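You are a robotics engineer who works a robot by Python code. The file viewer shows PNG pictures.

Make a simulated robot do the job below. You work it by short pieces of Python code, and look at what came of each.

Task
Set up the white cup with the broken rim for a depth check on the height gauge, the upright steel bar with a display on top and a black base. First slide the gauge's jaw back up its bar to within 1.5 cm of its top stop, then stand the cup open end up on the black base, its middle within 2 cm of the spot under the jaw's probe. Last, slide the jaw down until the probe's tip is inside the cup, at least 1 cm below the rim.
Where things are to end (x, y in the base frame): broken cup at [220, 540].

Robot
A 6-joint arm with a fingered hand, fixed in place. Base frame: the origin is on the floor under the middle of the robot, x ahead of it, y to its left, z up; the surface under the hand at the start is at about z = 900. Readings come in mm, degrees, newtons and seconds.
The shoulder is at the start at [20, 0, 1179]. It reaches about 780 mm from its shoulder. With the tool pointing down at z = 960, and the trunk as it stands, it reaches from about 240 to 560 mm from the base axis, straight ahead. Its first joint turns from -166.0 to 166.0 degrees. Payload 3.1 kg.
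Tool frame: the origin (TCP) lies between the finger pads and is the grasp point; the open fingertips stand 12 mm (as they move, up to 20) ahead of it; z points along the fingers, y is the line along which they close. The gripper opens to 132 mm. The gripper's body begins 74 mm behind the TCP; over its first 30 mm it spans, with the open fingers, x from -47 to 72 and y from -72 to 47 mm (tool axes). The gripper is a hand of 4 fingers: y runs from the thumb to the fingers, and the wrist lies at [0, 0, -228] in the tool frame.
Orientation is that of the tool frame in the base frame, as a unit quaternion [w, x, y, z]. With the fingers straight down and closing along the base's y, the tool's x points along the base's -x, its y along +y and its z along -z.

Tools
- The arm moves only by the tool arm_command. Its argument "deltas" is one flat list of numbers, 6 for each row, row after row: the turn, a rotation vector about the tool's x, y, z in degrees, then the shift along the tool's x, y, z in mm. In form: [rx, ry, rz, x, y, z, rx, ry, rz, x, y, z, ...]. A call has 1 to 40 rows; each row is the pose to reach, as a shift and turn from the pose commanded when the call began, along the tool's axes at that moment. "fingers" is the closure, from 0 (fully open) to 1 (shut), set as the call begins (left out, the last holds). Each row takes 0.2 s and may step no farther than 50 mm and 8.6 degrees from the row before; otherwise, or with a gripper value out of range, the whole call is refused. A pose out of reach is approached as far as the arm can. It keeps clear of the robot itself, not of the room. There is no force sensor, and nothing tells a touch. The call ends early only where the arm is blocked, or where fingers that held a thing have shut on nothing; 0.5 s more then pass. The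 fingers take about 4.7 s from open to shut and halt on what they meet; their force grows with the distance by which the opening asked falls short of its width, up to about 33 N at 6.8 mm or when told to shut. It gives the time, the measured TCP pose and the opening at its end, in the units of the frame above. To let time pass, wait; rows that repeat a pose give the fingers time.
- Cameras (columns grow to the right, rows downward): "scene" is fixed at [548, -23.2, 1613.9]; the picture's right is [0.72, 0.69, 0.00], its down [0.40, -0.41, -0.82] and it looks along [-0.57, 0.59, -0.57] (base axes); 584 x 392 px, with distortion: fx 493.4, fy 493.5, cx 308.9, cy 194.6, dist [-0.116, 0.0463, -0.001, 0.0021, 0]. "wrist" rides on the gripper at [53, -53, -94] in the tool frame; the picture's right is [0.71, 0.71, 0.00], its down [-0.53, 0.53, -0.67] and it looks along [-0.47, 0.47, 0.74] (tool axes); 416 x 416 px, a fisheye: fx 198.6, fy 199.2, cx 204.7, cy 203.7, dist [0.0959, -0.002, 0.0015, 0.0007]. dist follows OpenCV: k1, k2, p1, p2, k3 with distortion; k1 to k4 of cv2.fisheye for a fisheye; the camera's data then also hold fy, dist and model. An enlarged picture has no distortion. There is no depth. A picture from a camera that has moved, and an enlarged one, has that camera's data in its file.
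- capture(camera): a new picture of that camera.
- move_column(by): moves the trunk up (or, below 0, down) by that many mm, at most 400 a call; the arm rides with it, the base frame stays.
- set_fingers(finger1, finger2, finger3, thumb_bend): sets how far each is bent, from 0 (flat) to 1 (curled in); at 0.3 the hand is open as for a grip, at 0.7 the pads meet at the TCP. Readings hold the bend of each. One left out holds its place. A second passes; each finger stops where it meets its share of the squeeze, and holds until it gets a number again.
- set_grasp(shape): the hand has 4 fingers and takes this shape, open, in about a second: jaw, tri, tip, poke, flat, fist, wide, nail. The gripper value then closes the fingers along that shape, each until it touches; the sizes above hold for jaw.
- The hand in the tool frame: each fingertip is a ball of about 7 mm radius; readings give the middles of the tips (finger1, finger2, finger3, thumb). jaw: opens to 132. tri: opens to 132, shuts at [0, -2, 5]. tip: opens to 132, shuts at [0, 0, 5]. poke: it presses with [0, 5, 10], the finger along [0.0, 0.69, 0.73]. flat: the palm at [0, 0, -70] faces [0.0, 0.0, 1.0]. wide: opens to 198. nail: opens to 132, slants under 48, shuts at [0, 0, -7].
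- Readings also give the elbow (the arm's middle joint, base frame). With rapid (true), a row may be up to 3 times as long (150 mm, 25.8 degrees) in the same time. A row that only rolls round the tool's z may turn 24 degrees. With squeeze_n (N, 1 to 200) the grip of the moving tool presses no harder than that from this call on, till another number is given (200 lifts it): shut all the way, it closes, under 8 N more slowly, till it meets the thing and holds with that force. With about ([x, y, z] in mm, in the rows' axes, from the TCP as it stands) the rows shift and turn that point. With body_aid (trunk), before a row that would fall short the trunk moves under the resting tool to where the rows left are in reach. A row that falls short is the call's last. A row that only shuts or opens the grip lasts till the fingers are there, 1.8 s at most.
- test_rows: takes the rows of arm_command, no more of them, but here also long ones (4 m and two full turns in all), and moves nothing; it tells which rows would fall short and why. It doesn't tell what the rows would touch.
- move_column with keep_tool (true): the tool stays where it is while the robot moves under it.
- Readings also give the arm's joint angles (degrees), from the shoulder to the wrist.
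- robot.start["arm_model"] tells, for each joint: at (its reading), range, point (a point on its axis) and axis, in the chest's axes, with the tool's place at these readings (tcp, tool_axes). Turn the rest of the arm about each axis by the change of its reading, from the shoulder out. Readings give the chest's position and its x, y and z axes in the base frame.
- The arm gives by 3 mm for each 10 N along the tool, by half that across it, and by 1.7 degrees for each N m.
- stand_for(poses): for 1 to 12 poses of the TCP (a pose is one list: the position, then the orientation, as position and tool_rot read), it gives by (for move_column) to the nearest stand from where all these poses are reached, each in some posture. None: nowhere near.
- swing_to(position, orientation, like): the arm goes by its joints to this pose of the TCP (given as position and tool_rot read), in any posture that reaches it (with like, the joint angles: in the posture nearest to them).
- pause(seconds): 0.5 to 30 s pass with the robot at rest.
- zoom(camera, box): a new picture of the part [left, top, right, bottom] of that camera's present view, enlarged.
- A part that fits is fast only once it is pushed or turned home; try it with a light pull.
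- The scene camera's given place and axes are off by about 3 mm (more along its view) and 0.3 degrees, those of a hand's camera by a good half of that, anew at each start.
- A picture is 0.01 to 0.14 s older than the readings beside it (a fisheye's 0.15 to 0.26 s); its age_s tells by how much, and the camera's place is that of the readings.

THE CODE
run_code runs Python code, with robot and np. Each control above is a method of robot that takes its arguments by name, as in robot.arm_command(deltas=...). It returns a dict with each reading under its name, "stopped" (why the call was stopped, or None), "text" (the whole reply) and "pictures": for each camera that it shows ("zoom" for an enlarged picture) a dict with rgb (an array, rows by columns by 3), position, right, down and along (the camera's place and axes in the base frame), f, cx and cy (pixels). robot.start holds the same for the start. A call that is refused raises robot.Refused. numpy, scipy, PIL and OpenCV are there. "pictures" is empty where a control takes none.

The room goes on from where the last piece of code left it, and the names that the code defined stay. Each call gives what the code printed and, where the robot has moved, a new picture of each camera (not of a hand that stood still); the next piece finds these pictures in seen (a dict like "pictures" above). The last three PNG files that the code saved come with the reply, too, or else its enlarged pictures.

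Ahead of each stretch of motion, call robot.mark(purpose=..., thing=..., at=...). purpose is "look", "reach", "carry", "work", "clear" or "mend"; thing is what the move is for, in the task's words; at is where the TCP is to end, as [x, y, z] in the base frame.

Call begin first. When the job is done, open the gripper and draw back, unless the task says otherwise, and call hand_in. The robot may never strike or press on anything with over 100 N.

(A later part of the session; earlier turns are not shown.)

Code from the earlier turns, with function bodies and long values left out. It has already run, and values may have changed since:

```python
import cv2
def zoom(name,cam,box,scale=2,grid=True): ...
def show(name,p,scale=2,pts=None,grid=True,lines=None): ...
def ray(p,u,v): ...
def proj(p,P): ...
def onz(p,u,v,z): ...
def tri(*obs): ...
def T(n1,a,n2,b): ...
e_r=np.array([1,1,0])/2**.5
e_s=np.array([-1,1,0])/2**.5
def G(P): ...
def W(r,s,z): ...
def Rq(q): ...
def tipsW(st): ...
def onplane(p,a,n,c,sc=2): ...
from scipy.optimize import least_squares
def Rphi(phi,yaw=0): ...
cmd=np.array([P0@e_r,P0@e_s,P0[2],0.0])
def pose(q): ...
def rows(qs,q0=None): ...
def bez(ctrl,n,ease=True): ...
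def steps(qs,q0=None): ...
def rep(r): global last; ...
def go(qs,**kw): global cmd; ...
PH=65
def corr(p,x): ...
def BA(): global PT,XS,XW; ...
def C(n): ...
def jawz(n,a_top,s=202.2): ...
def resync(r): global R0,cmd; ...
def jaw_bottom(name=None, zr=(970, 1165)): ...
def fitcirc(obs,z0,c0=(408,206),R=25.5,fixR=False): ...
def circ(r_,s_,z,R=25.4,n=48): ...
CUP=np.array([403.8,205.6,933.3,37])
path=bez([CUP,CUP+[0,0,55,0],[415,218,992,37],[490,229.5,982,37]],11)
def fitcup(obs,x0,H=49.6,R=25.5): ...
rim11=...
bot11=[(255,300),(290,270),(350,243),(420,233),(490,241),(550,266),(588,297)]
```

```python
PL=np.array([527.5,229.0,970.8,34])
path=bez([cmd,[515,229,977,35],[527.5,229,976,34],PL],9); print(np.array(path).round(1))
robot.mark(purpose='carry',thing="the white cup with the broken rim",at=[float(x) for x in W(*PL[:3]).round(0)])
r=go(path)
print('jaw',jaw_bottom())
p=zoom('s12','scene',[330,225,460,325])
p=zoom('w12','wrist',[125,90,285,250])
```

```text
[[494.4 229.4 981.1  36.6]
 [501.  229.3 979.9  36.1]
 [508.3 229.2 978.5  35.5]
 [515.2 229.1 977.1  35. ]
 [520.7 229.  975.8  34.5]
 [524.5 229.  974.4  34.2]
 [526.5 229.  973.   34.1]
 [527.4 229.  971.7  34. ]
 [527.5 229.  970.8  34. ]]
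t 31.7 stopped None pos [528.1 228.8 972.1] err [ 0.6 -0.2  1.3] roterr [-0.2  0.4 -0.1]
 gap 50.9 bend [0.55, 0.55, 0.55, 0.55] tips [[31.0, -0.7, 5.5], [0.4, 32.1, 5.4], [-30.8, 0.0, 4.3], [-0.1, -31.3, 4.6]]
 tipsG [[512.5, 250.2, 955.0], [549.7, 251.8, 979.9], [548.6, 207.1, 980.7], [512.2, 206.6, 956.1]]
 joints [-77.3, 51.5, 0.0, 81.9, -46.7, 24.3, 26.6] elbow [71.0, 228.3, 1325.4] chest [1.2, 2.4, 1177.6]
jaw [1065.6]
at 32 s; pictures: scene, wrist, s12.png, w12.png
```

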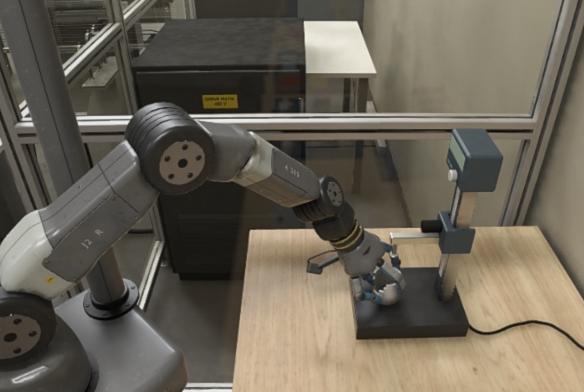

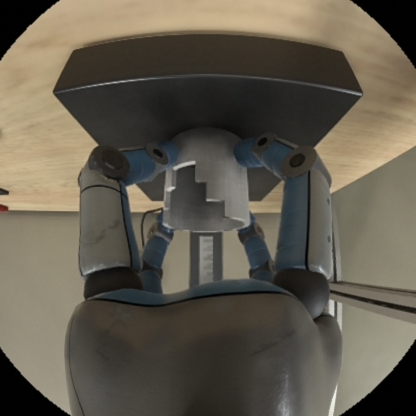

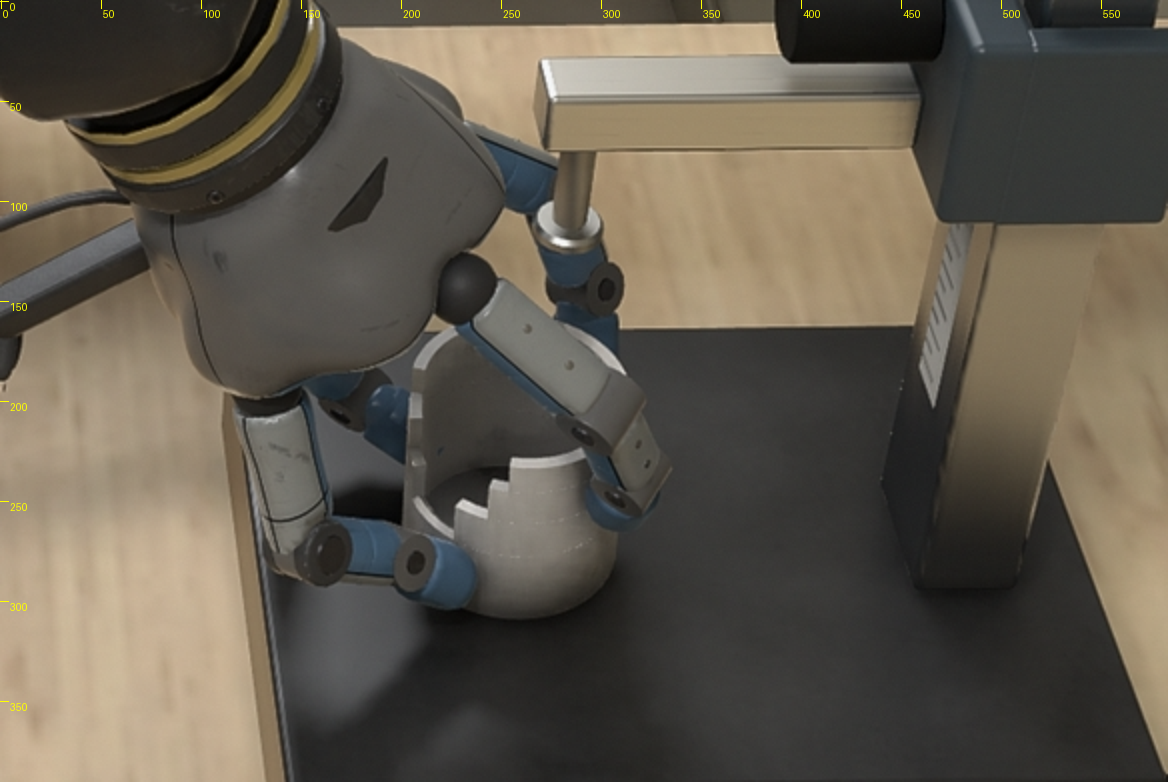

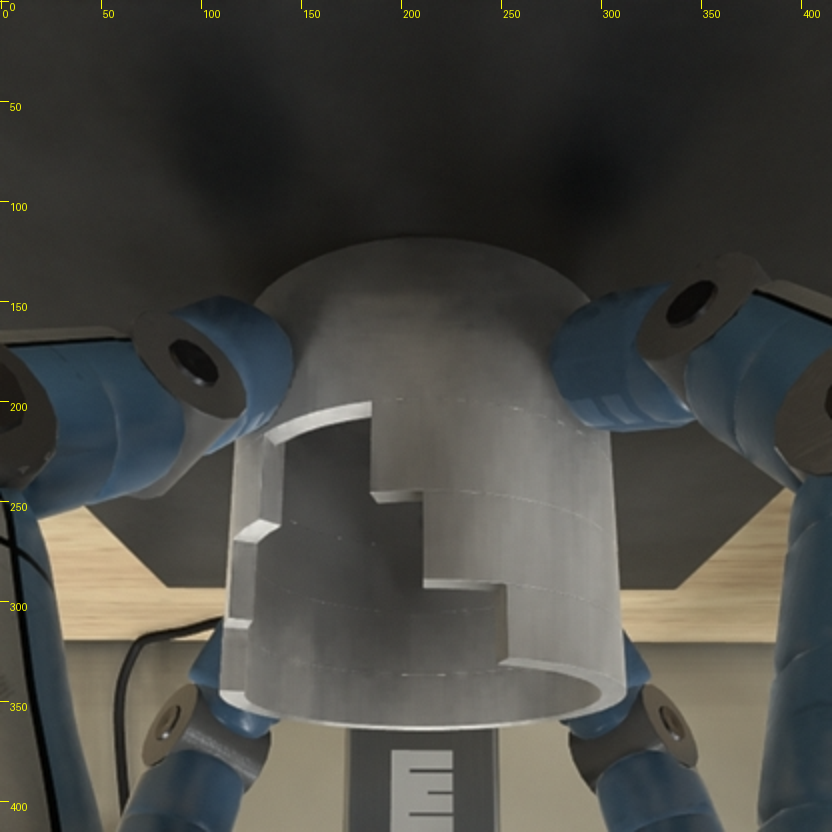

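```python
def hand_spheres(gap):
    rho=gap/2+6.5
    # finger: base, two knuckles, tip (radial, z), interpolated from the pictures
    f=(rho-14)/(72-14)
    chain=[(36,-75),(36+23*f,-34-7*f),(26+43*f,-7-6*f),(rho+1,4)]
    S=[]
    for d in ([1,0],[0,1],[-1,0],[0,-1]):
        for (a,b),rad in zip(zip(chain[:-1],chain[1:]),(10,9,7)):
            for t in np.linspace(0,1,6):
                ro=a[0]*(1-t)+b[0]*t; S.append([d[0]*ro,d[1]*ro,a[1]*(1-t)+b[1]*t,rad])
    for z,R in ((-72,42),(-72,28),(-72,14),(-85,42),(-100,42),(-114,42),(-135,32),(-160,32),(-190,36),(-228,45)):
        for t in np.linspace(0,2*np.pi,24,endpoint=False): S.append([R*np.cos(t),R*np.sin(t),z,2])
    S.append([60,-60,-106,19])
    return np.array(S)
def clear(q,gap,dz,cup=(532,230)):
    S=hand_spheres(gap);P,R=pose(q);X=S[:,:3]@R.T+P;X=np.c_[X@e_r,X@e_s,X[:,2]]
    def box(lo,hi): return (np.linalg.norm(np.maximum(0,np.maximum(np.array(lo)-X,X-np.array(hi))),axis=1)-S[:,3]).min()
    def cyl(c,R_,z0,z1): return (np.hypot(np.maximum(0,np.hypot(X[:,0]-c[0],X[:,1]-c[1])-R_),np.maximum(0,np.maximum(z0-X[:,2],X[:,2]-z1)))-S[:,3]).min()
    knob=(np.hypot(np.maximum(0,np.hypot(X[:,1]-229.6,X[:,2]-1063-dz)-11),np.maximum(0,576-X[:,0]))-S[:,3]).min()
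    return {k:round(float(v),1) for k,v in dict(arm=box([525,221.6,1030+dz],[609,237.6,1046+dz]),foot=cyl((534.7,229.6),8,1000+dz,1004+dz),stem=cyl((534.7,229.6),4,1000+dz,1030+dz),knob=knob,slider=box([608.5,202,1026+dz],[657,257,1075+dz]),cup=cyl(cup,25.5,939,989),base=box([471,155,900],[669,304,939])).items()}
KT=np.array([585.0,229.2,1105.5,PH])
MID=np.array([497,229.2,1060,54])
p1=bez([PL,PL+[-18,0,20,1],[495,229.2,1025,45],MID],9)
p2=bez([MID,[499,229.2,1095,63],[535,229.2,1108,65],KT],10)
for q in p1: print(q.round(0),clear(q,76,39.5))
for i,q in enumerate(p2): print(q.round(0),clear(q,max(46,76-6*(i+2)),39.5))
print(steps(p1),steps(p2,MID))
print(robot.test_rows(deltas=rows(p1+p2))['text'])
print('final',clear(KT+[0,0,-75,0],18,39.5-75),clear(KT+[0,0,-75,0],40,39.5-75))
```

```text
[524. 229. 975.  34.] {'arm': 11.5, 'foot': 14.5, 'stem': 10.3, 'knob': 64.8, 'slider': 77.6, 'cup': 5.1, 'base': 7.2}
[519. 229. 981.  35.] {'arm': 11.8, 'foot': 17.2, 'stem': 16.6, 'knob': 67.4, 'slider': 78.4, 'cup': 5.2, 'base': 13.6}
[513. 229. 991.  37.] {'arm': 19.3, 'foot': 18.9, 'stem': 22.8, 'knob': 72.4, 'slider': 78.1, 'cup': 12.5, 'base': 22.6}
[ 507.  229. 1003.   39.] {'arm': 23.6, 'foot': 18.4, 'stem': 22.3, 'knob': 71.9, 'slider': 78.6, 'cup': 23.9, 'base': 33.6}
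[ 502.  229. 1017.   43.] {'arm': 22.6, 'foot': 17.6, 'stem': 21.5, 'knob': 68.0, 'slider': 78.3, 'cup': 27.0, 'base': 45.9}
[ 499.  229. 1031.   46.] {'arm': 19.5, 'foot': 19.5, 'stem': 22.4, 'knob': 64.4, 'slider': 78.7, 'cup': 31.7, 'base': 58.5}
[ 497.  229. 1043.   50.] {'arm': 17.4, 'foot': 27.3, 'stem': 23.5, 'knob': 59.7, 'slider': 80.5, 'cup': 37.9, 'base': 70.2}
[ 497.  229. 1054.   52.] {'arm': 17.4, 'foot': 35.8, 'stem': 25.0, 'knob': 56.8, 'slider': 82.0, 'cup': 43.7, 'base': 79.7}
[ 497.  229. 1060.   54.] {'arm': 17.5, 'foot': 41.6, 'stem': 27.4, 'knob': 55.5, 'slider': 82.5, 'cup': 47.6, 'base': 85.6}
[ 498.  229. 1065.   55.] {'arm': 14.2, 'foot': 41.8, 'stem': 26.3, 'knob': 55.9, 'slider': 84.7, 'cup': 51.7, 'base': 94.1}
[ 500.  229. 1073.   57.] {'arm': 13.5, 'foot': 37.5, 'stem': 28.6, 'knob': 54.2, 'slider': 84.5, 'cup': 58.0, 'base': 103.3}
[ 504.  229. 1082.   59.] {'arm': 14.9, 'foot': 33.7, 'stem': 31.8, 'knob': 50.5, 'slider': 81.7, 'cup': 65.6, 'base': 113.5}
[ 512.  229. 1090.   61.] {'arm': 16.7, 'foot': 31.2, 'stem': 25.3, 'knob': 44.2, 'slider': 75.6, 'cup': 73.7, 'base': 122.9}
[ 523.  229. 1097.   63.] {'arm': 8.6, 'foot': 30.9, 'stem': 17.6, 'knob': 34.7, 'slider': 65.1, 'cup': 79.8, 'base': 129.1}
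[ 536.  229. 1102.   64.] {'arm': 6.2, 'foot': 32.4, 'stem': 13.7, 'knob': 24.0, 'slider': 52.2, 'cup': 83.7, 'base': 129.9}
[ 551.  229. 1104.   65.] {'arm': 6.2, 'foot': 35.6, 'stem': 17.0, 'knob': 14.6, 'slider': 38.3, 'cup': 86.2, 'base': 125.1}
[ 565.  229. 1106.   65.] {'arm': 6.2, 'foot': 37.6, 'stem': 20.2, 'knob': 11.8, 'slider': 24.8, 'cup': 87.4, 'base': 121.0}
[ 577.  229. 1106.   65.] {'arm': 6.2, 'foot': 40.9, 'stem': 23.7, 'knob': 10.3, 'slider': 13.7, 'cup': 85.6, 'base': 118.1}
[ 585.  229. 1106.   65.] {'arm': 6.2, 'foot': 43.2, 'stem': 25.4, 'knob': 9.9, 'slider': 6.9, 'cup': 80.9, 'base': 116.6}
(np.float64(14.4), np.float64(3.6)) (np.float64(14.9), np.float64(2.1))
every row is in reach
fingertips at the last pose, as now bent (base frame): [[232.0, 588.0, 1082.0], [245.0, 602.0, 1123.0], [277.0, 570.0, 1122.0], [263.0, 557.0, 1083.0]]
final {'arm': 1.4, 'foot': 46.2, 'stem': 25.3, 'knob': -3.4, 'slider': 7.9, 'cup': 21.7, 'base': 43.0} {'arm': 4.1, 'foot': 43.9, 'stem': 25.3, 'knob': 7.1, 'slider': 6.6, 'cup': 18.4, 'base': 43.0}
at 32 s; pictures: scene, wrist
```

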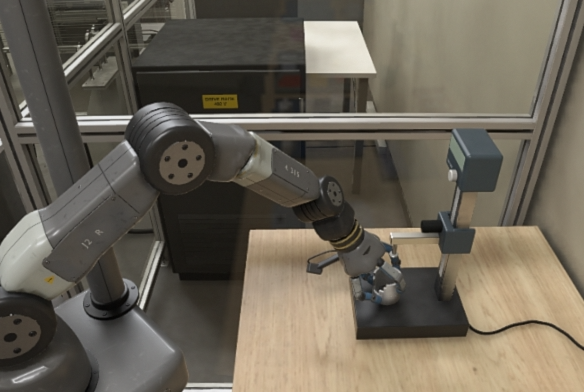

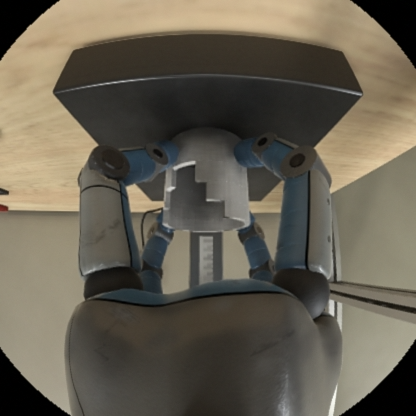

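```python
robot.mark(purpose='clear',thing="the white cup with the broken rim",at=[float(x) for x in W(*MID[:3]).round(0)])
r=go([PL],fingers=0.42)
assert r['finger_gap']>70 and not r['stopped']
r=go(p1)
print('jaw',jaw_bottom())
p=zoom('s13','scene',[335,240,445,315]); show('s13',C('s13'),pts=circ(534.7,229.6,988.8))
p=zoom('w13','wrist',[145,25,265,145]); show('w13',C('w13'),pts=circ(534.7,229.6,988.8))
```

```text
t 33.0 stopped None pos [527.6 228.3 969.9] err [ 0.1 -0.7 -0.9] roterr [-0.3  0.2  0. ]
 gap 76.0 bend [0.47, 0.47, 0.47, 0.47] tips [[44.7, 0.2, 4.1], [-0.2, 43.6, 4.2], [-45.3, 0.2, 5.2], [0.0, -45.6, 5.0]]
 tipsG [[503.7, 260.0, 948.8], [555.6, 259.1, 983.5], [557.2, 196.5, 983.6], [503.6, 196.0, 948.0]]
 joints [-77.2, 51.5, 0.0, 82.1, -47.2, 24.2, 27.1] elbow [73.7, 229.1, 1321.8] chest [1.2, 2.7, 1177.5]
t 35.3 stopped None pos [ 496.5  228.1 1057.9] err [-0.5 -1.1 -2.1] roterr [-0.3  0.3 -0.1]
 gap 76.2 bend [0.47, 0.47, 0.47, 0.47] tips [[44.7, 0.2, 4.1], [0.3, 45.4, 5.2], [-45.3, 0.2, 5.2], [0.0, -45.6, 5.0]]
 tipsG [[481.3, 259.8, 1030.0], [519.7, 260.5, 1080.3], [519.7, 196.3, 1080.9], [481.4, 195.8, 1029.1]]
 joints [-84.3, 35.4, 0.0, 105.3, -101.8, 31.7, 84.5] elbow [36.2, 186.8, 1383.7] chest [1.0, 2.5, 1177.5]
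jaw [1065.4]
at 35 s; pictures: scene, wrist, s13.png, w13.png
```

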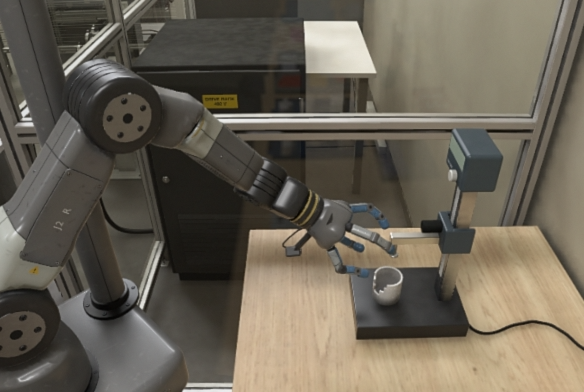

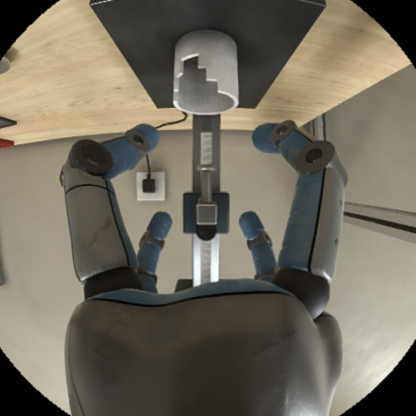

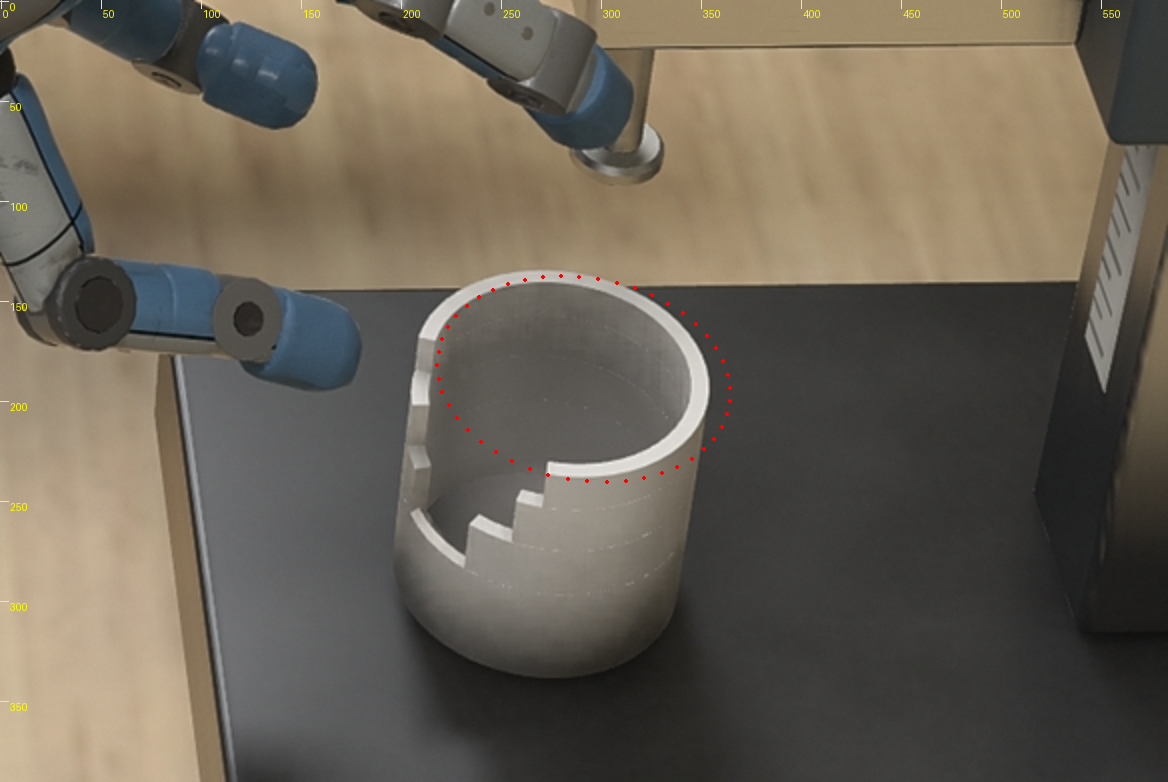

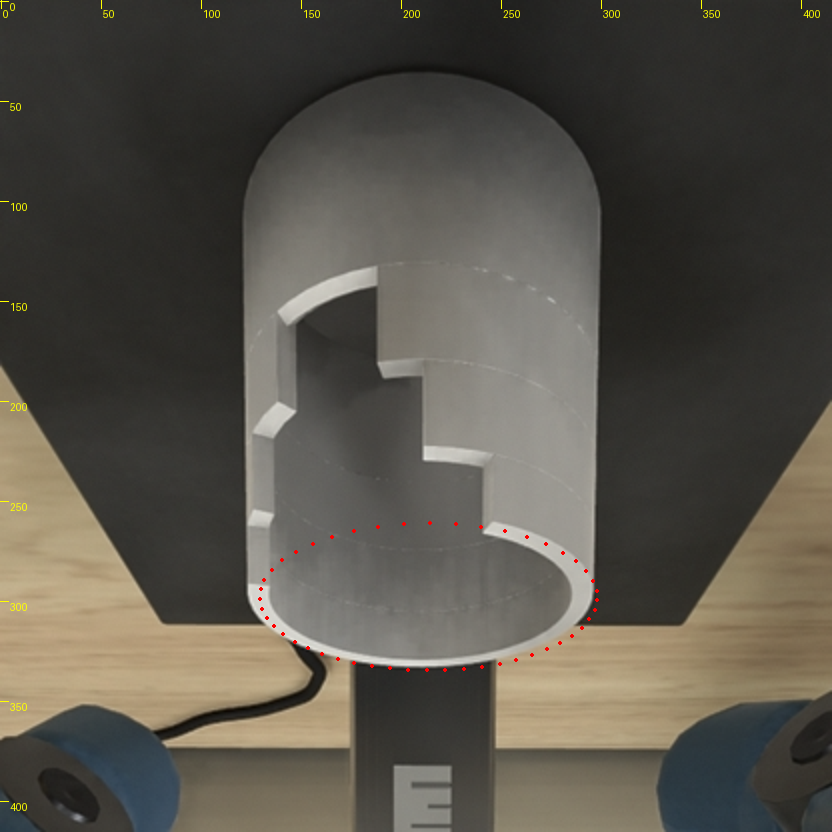

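```python
rim_s13=[(418,337),(445,298),(490,276),(545,269),(610,279),(670,312),(702,355),(709,390),(695,432),(655,464),(600,477),(546,475)]
rim_w13=[(248,585),(255,615),(290,642),(350,661),(420,667),(490,661),(550,642),(585,615),(593,592),(580,562),(540,536),(492,521)]
print(fitcirc([('s13',rim_s13),('w13',rim_w13)],989,c0=(531,230)))
print('foot bottom',G(onplane(C('s13'),(622,184),e_s,229.6-7.5)),'arm bottom',G(onplane(C('s13'),(800,46),e_s,229.6-7.5)),'rim',G(onplane(C('s13'),(585,477.5),e_s,229.6-25.5)))
robot.mark(purpose='reach',thing="the gauge's jaw",at=[float(x) for x in W(*KT[:3]).round(0)])
r=go(p2,fingers=0.65,squeeze_n=33)
print('jaw',jaw_bottom())
p=zoom('w14','wrist',[135,110,275,250])
```

```text
(array([530.39, 229.09, 990.04,  25.52]), np.float64(1.37))
foot bottom [ 534.9  222.1 1040.9] arm bottom [ 561.2  222.1 1071. ] rim [530.8 204.1 990.1]
t 37.8 stopped None pos [ 585.5  230.4 1104.2] err [ 0.5  1.2 -1.3] roterr [-0.4  0.3  0.2]
 gap 47.4 bend [0.56, 0.56, 0.56, 0.55] tips [[30.2, 0.5, 5.8], [-0.4, 31.0, 5.1], [-29.1, 0.7, 5.3], [-0.1, -29.8, 4.8]]
 tipsG [[581.7, 251.9, 1082.6], [599.5, 252.2, 1121.9], [599.3, 210.4, 1121.1], [580.9, 209.1, 1083.3]]
 joints [-78.8, 43.0, 0.0, 88.5, -109.8, 32.3, 83.5] elbow [59.9, 207.8, 1357.3] chest [1.2, 2.8, 1177.5]
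jaw [1065.4]
at 38 s; pictures: scene, wrist, w14.png
```

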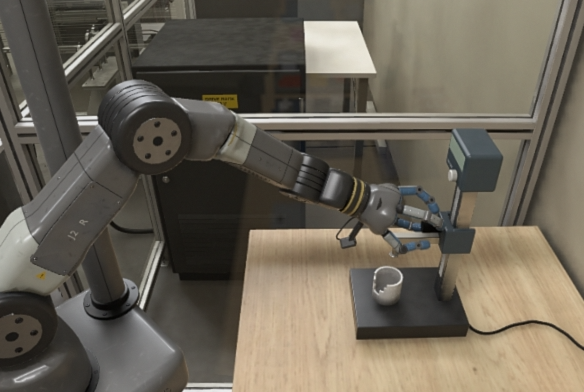

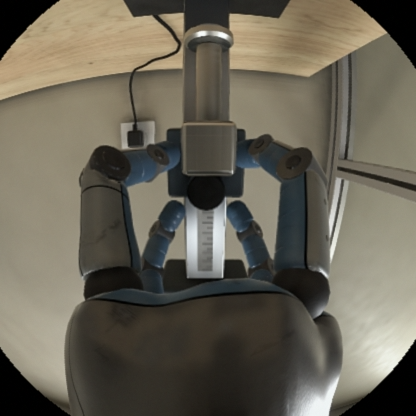

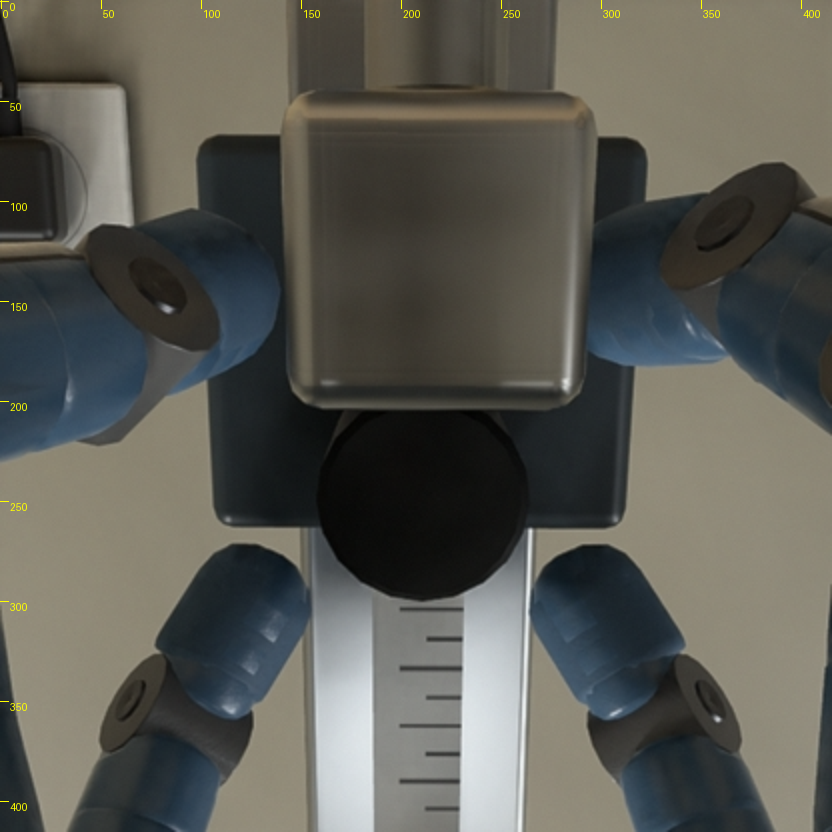

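```python
zoom('s_ref2','scene',[345,235,465,316])
KG=KT+[0,0.3,0.7,0]
robot.mark(purpose='reach',thing="the gauge's jaw",at=[float(x) for x in W(*KT[:3]).round(0)])
r=go([KT],fingers=1.0,squeeze_n=30)
assert 14<r['finger_gap']<26 and not r['stopped']
print('jaw',jaw_bottom())
KD=KT+[0,0,-73,0]
robot.mark(purpose='work',thing="the gauge's jaw",at=[float(x) for x in W(*KD[:3]).round(0)])
r=go(bez([KT,KD],14))
print('jaw',jaw_bottom('s15j',zr=(950,1165)))
p=zoom('s15','scene',[345,235,465,316])
p=zoom('w15','wrist',[105,0,305,200])
```

```text
t 40.4 stopped None pos [ 585.3  230.4 1104. ] err [ 0.3  1.2 -1.5] roterr [-0.3 -0.1  0.1]
 gap 20.3 bend [0.66, 0.65, 0.65, 0.64] tips [[14.8, -0.5, 4.9], [-0.8, 14.3, 3.6], [-15.4, -0.1, 3.6], [0.3, -15.1, 3.5]]
 tipsG [[585.2, 240.5, 1092.1], [593.0, 240.0, 1112.1], [593.1, 219.5, 1112.4], [583.9, 219.9, 1092.7]]
 joints [-78.8, 43.1, 0.0, 88.5, -110.5, 32.7, 84.3] elbow [63.8, 208.9, 1356.2] chest [0.6, 1.9, 1177.8]
jaw [1065.4]
t 43.6 stopped None pos [ 586.2  229.2 1033. ] err [1.2 0.  0.5] roterr [-0.3 -0.5  0.2]
 gap 20.5 bend [0.66, 0.65, 0.65, 0.64] tips [[14.3, -0.8, 3.9], [-0.8, 14.3, 3.6], [-15.4, -0.1, 3.6], [-0.6, -13.9, 3.9]]
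 tipsG [[585.3, 238.7, 1021.6], [593.9, 238.9, 1041.2], [594.0, 218.4, 1041.4], [585.9, 218.9, 1022.9]]
 joints [-78.8, 52.8, 0.0, 88.2, -123.2, 37.1, 99.4] elbow [67.7, 234.3, 1319.5] chest [0.4, 3.3, 1178.2]
jaw []
at 44 s; pictures: scene, wrist, s15j.png, s15.png, w15.png
```

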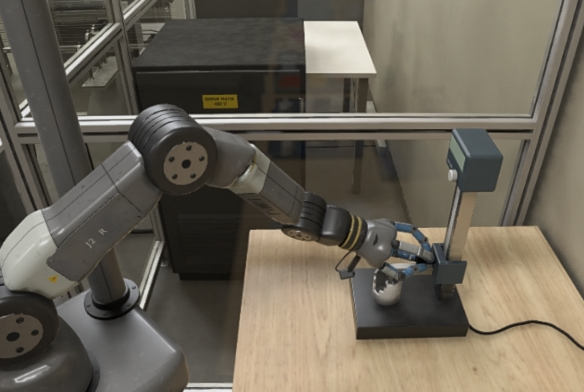

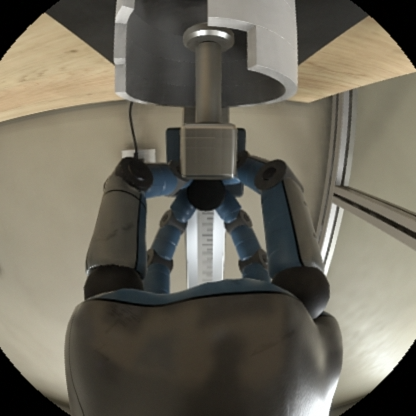

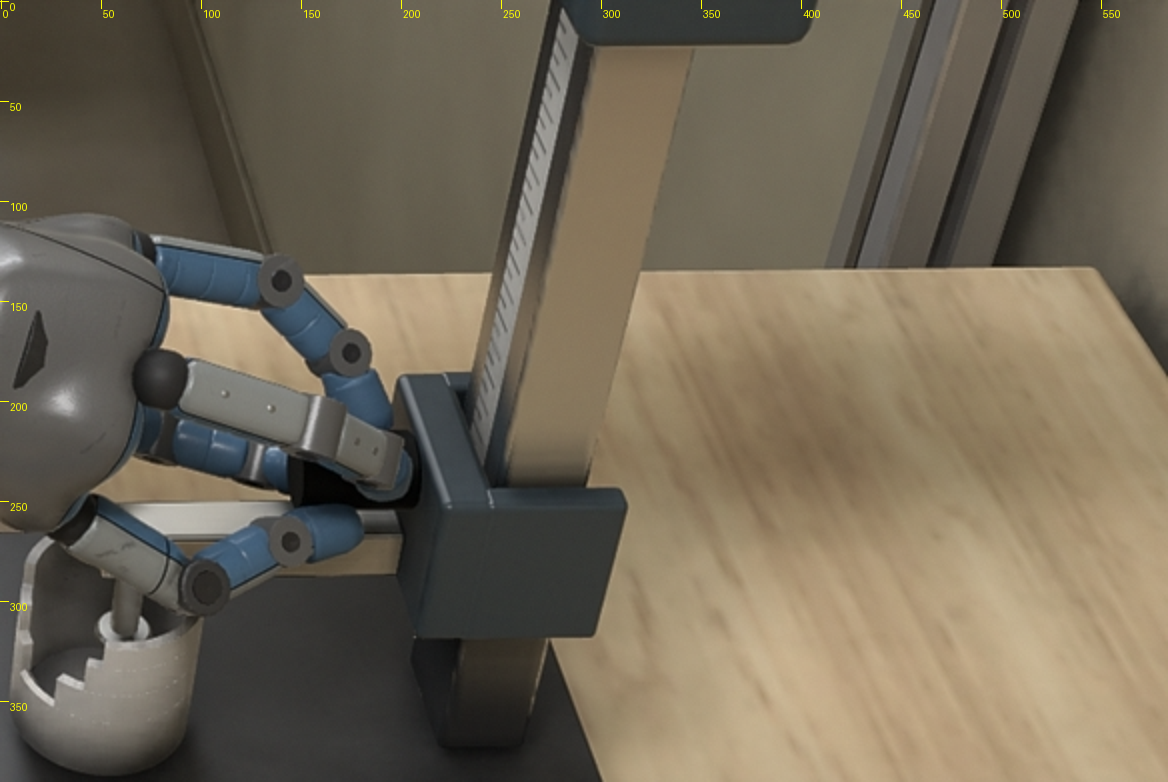

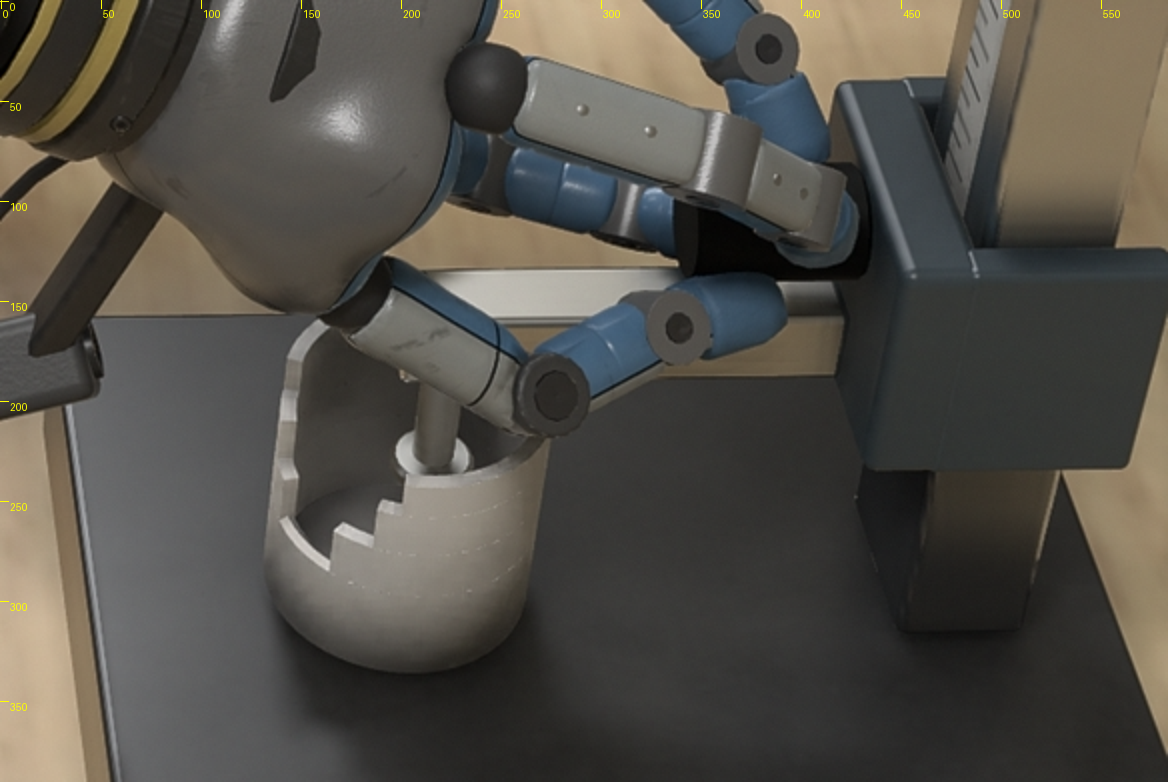

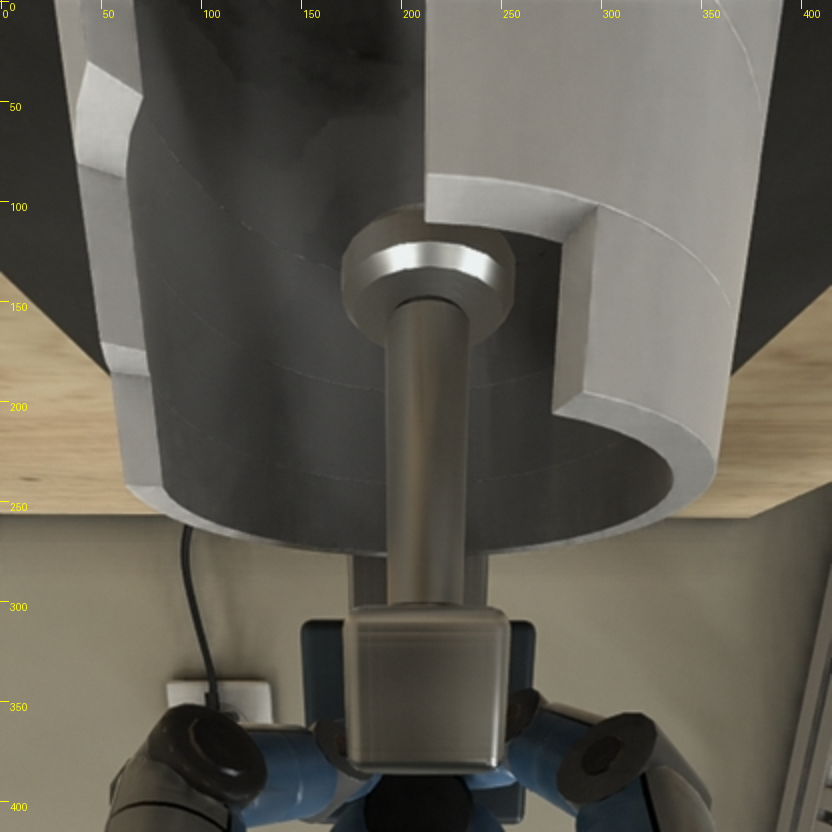

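```python
zb=onplane(C('s15'),(1000,470),e_s,202.2)[2]; print('slider bottom',zb,'moved',1065.4-zb,'depth',1065.4-zb-50.8)
print('wrist: foot bottom',G(onplane(C('w15'),(424,204),e_r,527.2)),'rim far',G(onplane(C('w15'),(380,555),e_r,556.2)),'arm bottom',G(onplane(C('w15'),(424,606),e_r,526)))
OUT=np.array([455,229.2,1125,58])
p3=bez([KD,KD+[-30,0,12,0],[490,229.2,1085,62],OUT],11)
for q in p3: print(q.round(0),clear(q,42,-31.5))
print(steps(p3))
```

```text
slider bottom 994.7754719105052 moved 70.6245280894949 depth 19.824528089494905
wrist: foot bottom [527.2 230.2 969.2] rim far [556.2 224.9 988.4] arm bottom [526.  230.4 997.7]
[ 581.  229. 1034.   65.] {'arm': 4.8, 'foot': 42.1, 'stem': 24.3, 'knob': 8.1, 'slider': 10.5, 'cup': 20.2, 'base': 48.2}
[ 573.  229. 1038.   65.] {'arm': 5.3, 'foot': 42.8, 'stem': 24.5, 'knob': 8.3, 'slider': 19.0, 'cup': 21.5, 'base': 54.7}
[ 562.  229. 1044.   65.] {'arm': 8.1, 'foot': 46.1, 'stem': 25.3, 'knob': 15.0, 'slider': 31.6, 'cup': 26.5, 'base': 65.6}
[ 547.  229. 1052.   64.] {'arm': 14.2, 'foot': 53.9, 'stem': 30.7, 'knob': 28.0, 'slider': 47.9, 'cup': 34.8, 'base': 81.2}
[ 531.  229. 1062.   63.] {'arm': 23.5, 'foot': 64.5, 'stem': 40.6, 'knob': 44.8, 'slider': 67.1, 'cup': 45.8, 'base': 95.4}
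[ 513.  229. 1074.   63.] {'arm': 38.4, 'foot': 79.1, 'stem': 56.6, 'knob': 64.4, 'slider': 88.0, 'cup': 58.9, 'base': 107.7}
[ 496.  229. 1087.   61.] {'arm': 57.6, 'foot': 96.4, 'stem': 75.3, 'knob': 84.1, 'slider': 108.7, 'cup': 74.2, 'base': 120.7}
[ 481.  229. 1100.   60.] {'arm': 76.6, 'foot': 113.9, 'stem': 93.8, 'knob': 102.6, 'slider': 127.7, 'cup': 90.6, 'base': 133.9}
[ 469.  229. 1111.   59.] {'arm': 93.0, 'foot': 129.5, 'stem': 110.0, 'knob': 118.3, 'slider': 143.5, 'cup': 105.6, 'base': 145.5}
[ 460.  229. 1119.   59.] {'arm': 105.4, 'foot': 141.5, 'stem': 122.3, 'knob': 130.0, 'slider': 155.3, 'cup': 117.3, 'base': 155.1}
[ 455.  229. 1125.   58.] {'arm': 113.2, 'foot': 149.1, 'stem': 130.0, 'knob': 137.2, 'slider': 162.5, 'cup': 124.8, 'base': 161.4}
(np.float64(21.3), np.float64(1.1))
at 44 s; pictures: none, as the robot has not moved
```

```python
robot.mark(purpose='clear',thing="the gauge's jaw",at=[float(x) for x in W(*OUT[:3]).round(0)])
r=go([KD],fingers=0.72)
assert r['finger_gap']>33 and not r['stopped']
r=go(p3,fingers=0.15)
p=zoom('s16','scene',[345,235,465,316])
p=zoom('s16b','scene',[330,150,520,345])
p=zoom('w16','wrist',[125,0,285,160])
```

```text
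t 45.5 stopped None pos [ 585.1  230.6 1030.3] err [ 0.1  1.4 -2.2] roterr [-0.5  0.2  0.3]
 gap 37.9 bend [0.59, 0.59, 0.59, 0.59] tips [[25.2, -0.2, 4.8], [0.3, 24.8, 4.9], [-24.9, 0.1, 5.3], [0.6, -24.6, 4.3]]
 tipsG [[581.7, 248.1, 1011.9], [596.9, 248.5, 1043.7], [597.5, 213.2, 1044.2], [581.5, 213.5, 1012.5]]
 joints [-78.8, 52.8, 0.0, 87.9, -122.1, 36.3, 98.3] elbow [67.7, 234.3, 1319.5] chest [-0.4, 1.4, 1178.6]
t 48.2 stopped None pos [ 454.5  229.4 1124.3] err [-0.5  0.2 -0.7] roterr [-0.2 -0.1  0. ]
 gap 110.3 bend [0.36, 0.36, 0.36, 0.37] tips [[63.2, -0.6, 4.9], [0.6, 63.3, 5.4], [-63.5, 0.5, 5.8], [0.1, -63.2, 4.8]]
 tipsG [[434.8, 273.5, 1083.3], [482.5, 274.7, 1158.9], [483.4, 185.0, 1159.8], [434.9, 184.6, 1083.9]]
 joints [-89.7, 22.3, 0.0, 114.5, -97.6, 37.0, 81.9] elbow [21.6, 136.5, 1420.0] chest [-0.7, 0.9, 1178.6]
at 48 s; pictures: scene, wrist, s16.png, s16b.png, w16.png
```

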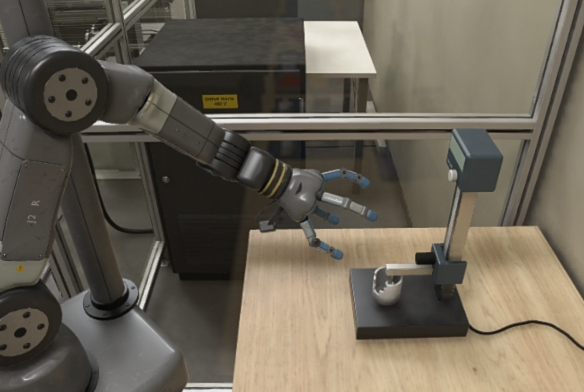

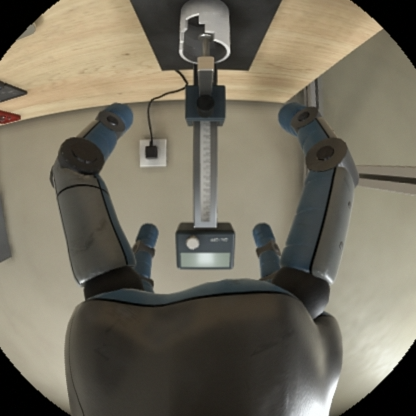

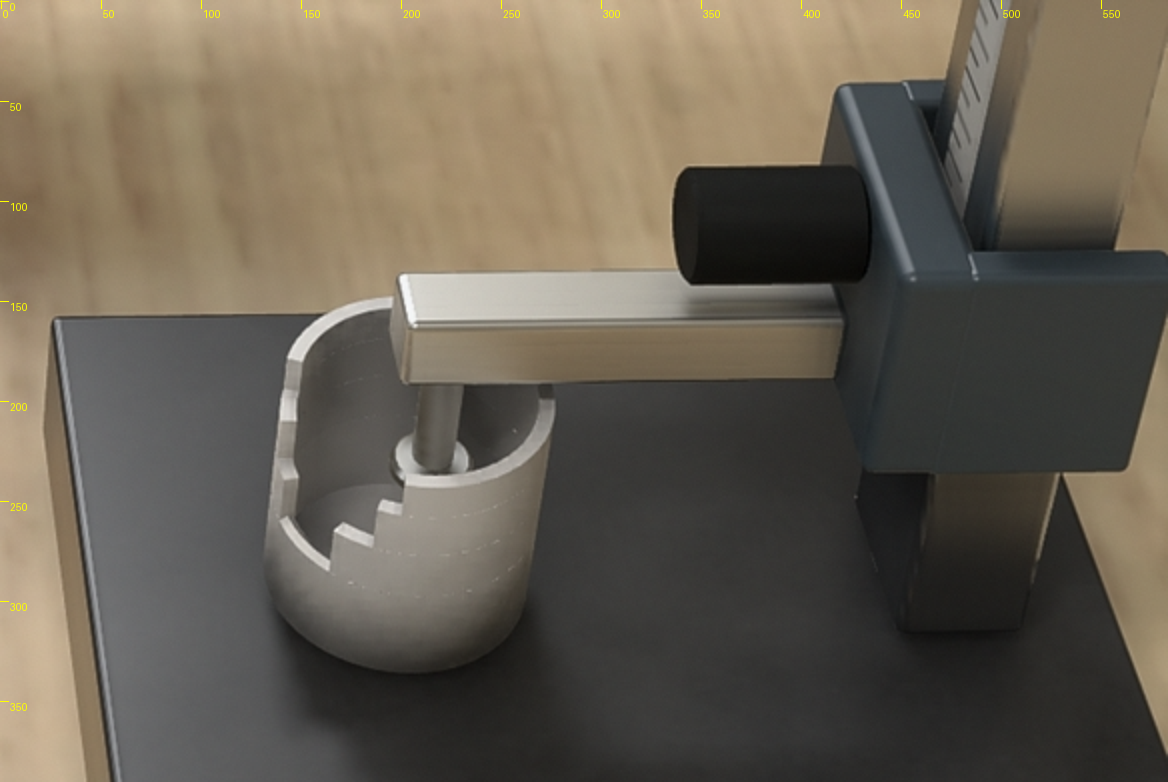

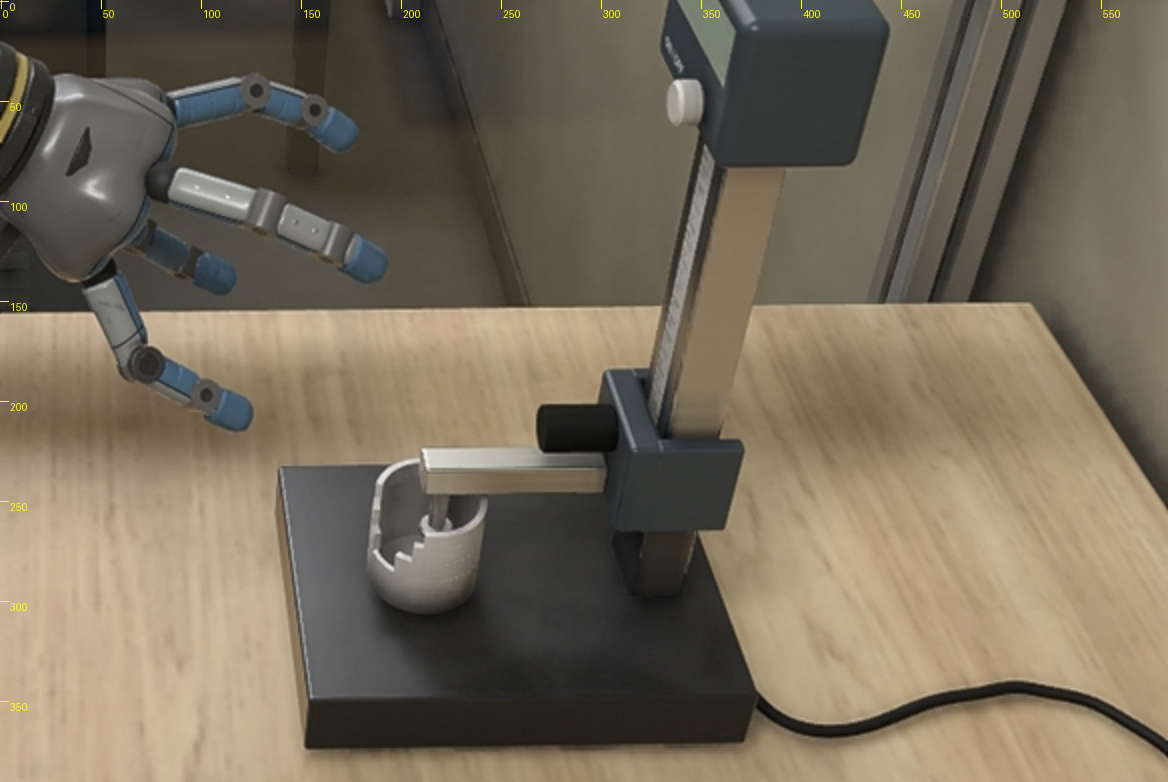

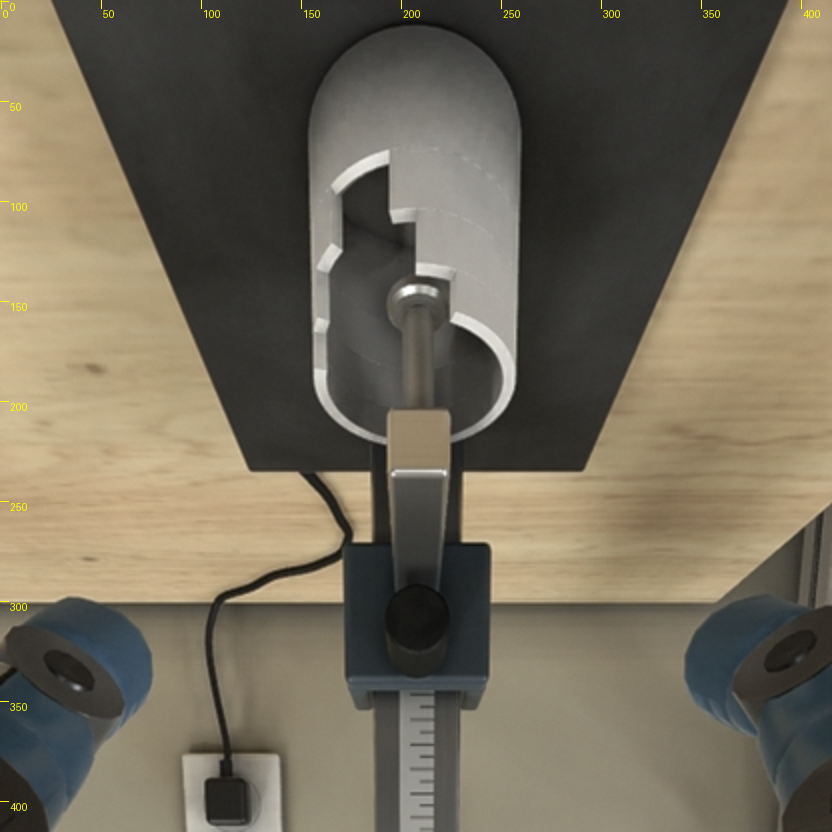

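```python
zb=onplane(C('s16'),(1000,472.5),e_s,202.2)[2]; print('depth',round(1065.4-zb-50.8,1))
print('cup xy',W(530.6,229.3,0).round(0),'probe xy',W(534.8,229.6,0).round(0))
p=zoom('w17','wrist',[165,205,245,285])
```

```text
depth 20.5
cup xy [213. 537.   0.] probe xy [216. 541.   0.]
at 48 s; pictures: w17.png
```

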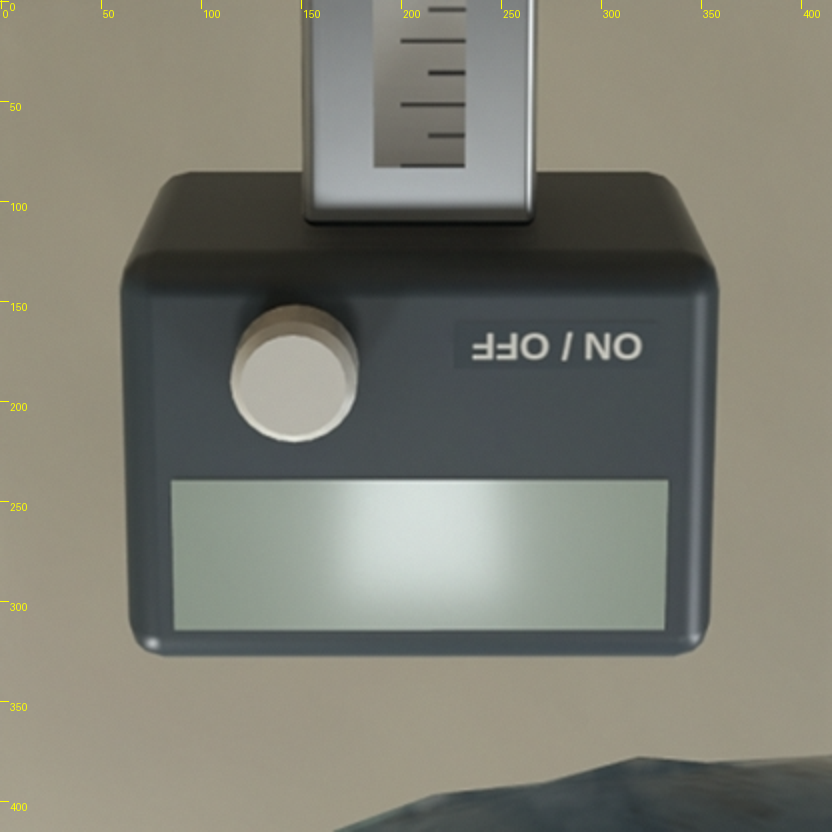

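Request:
hand_in()

```text
Handed in.
```

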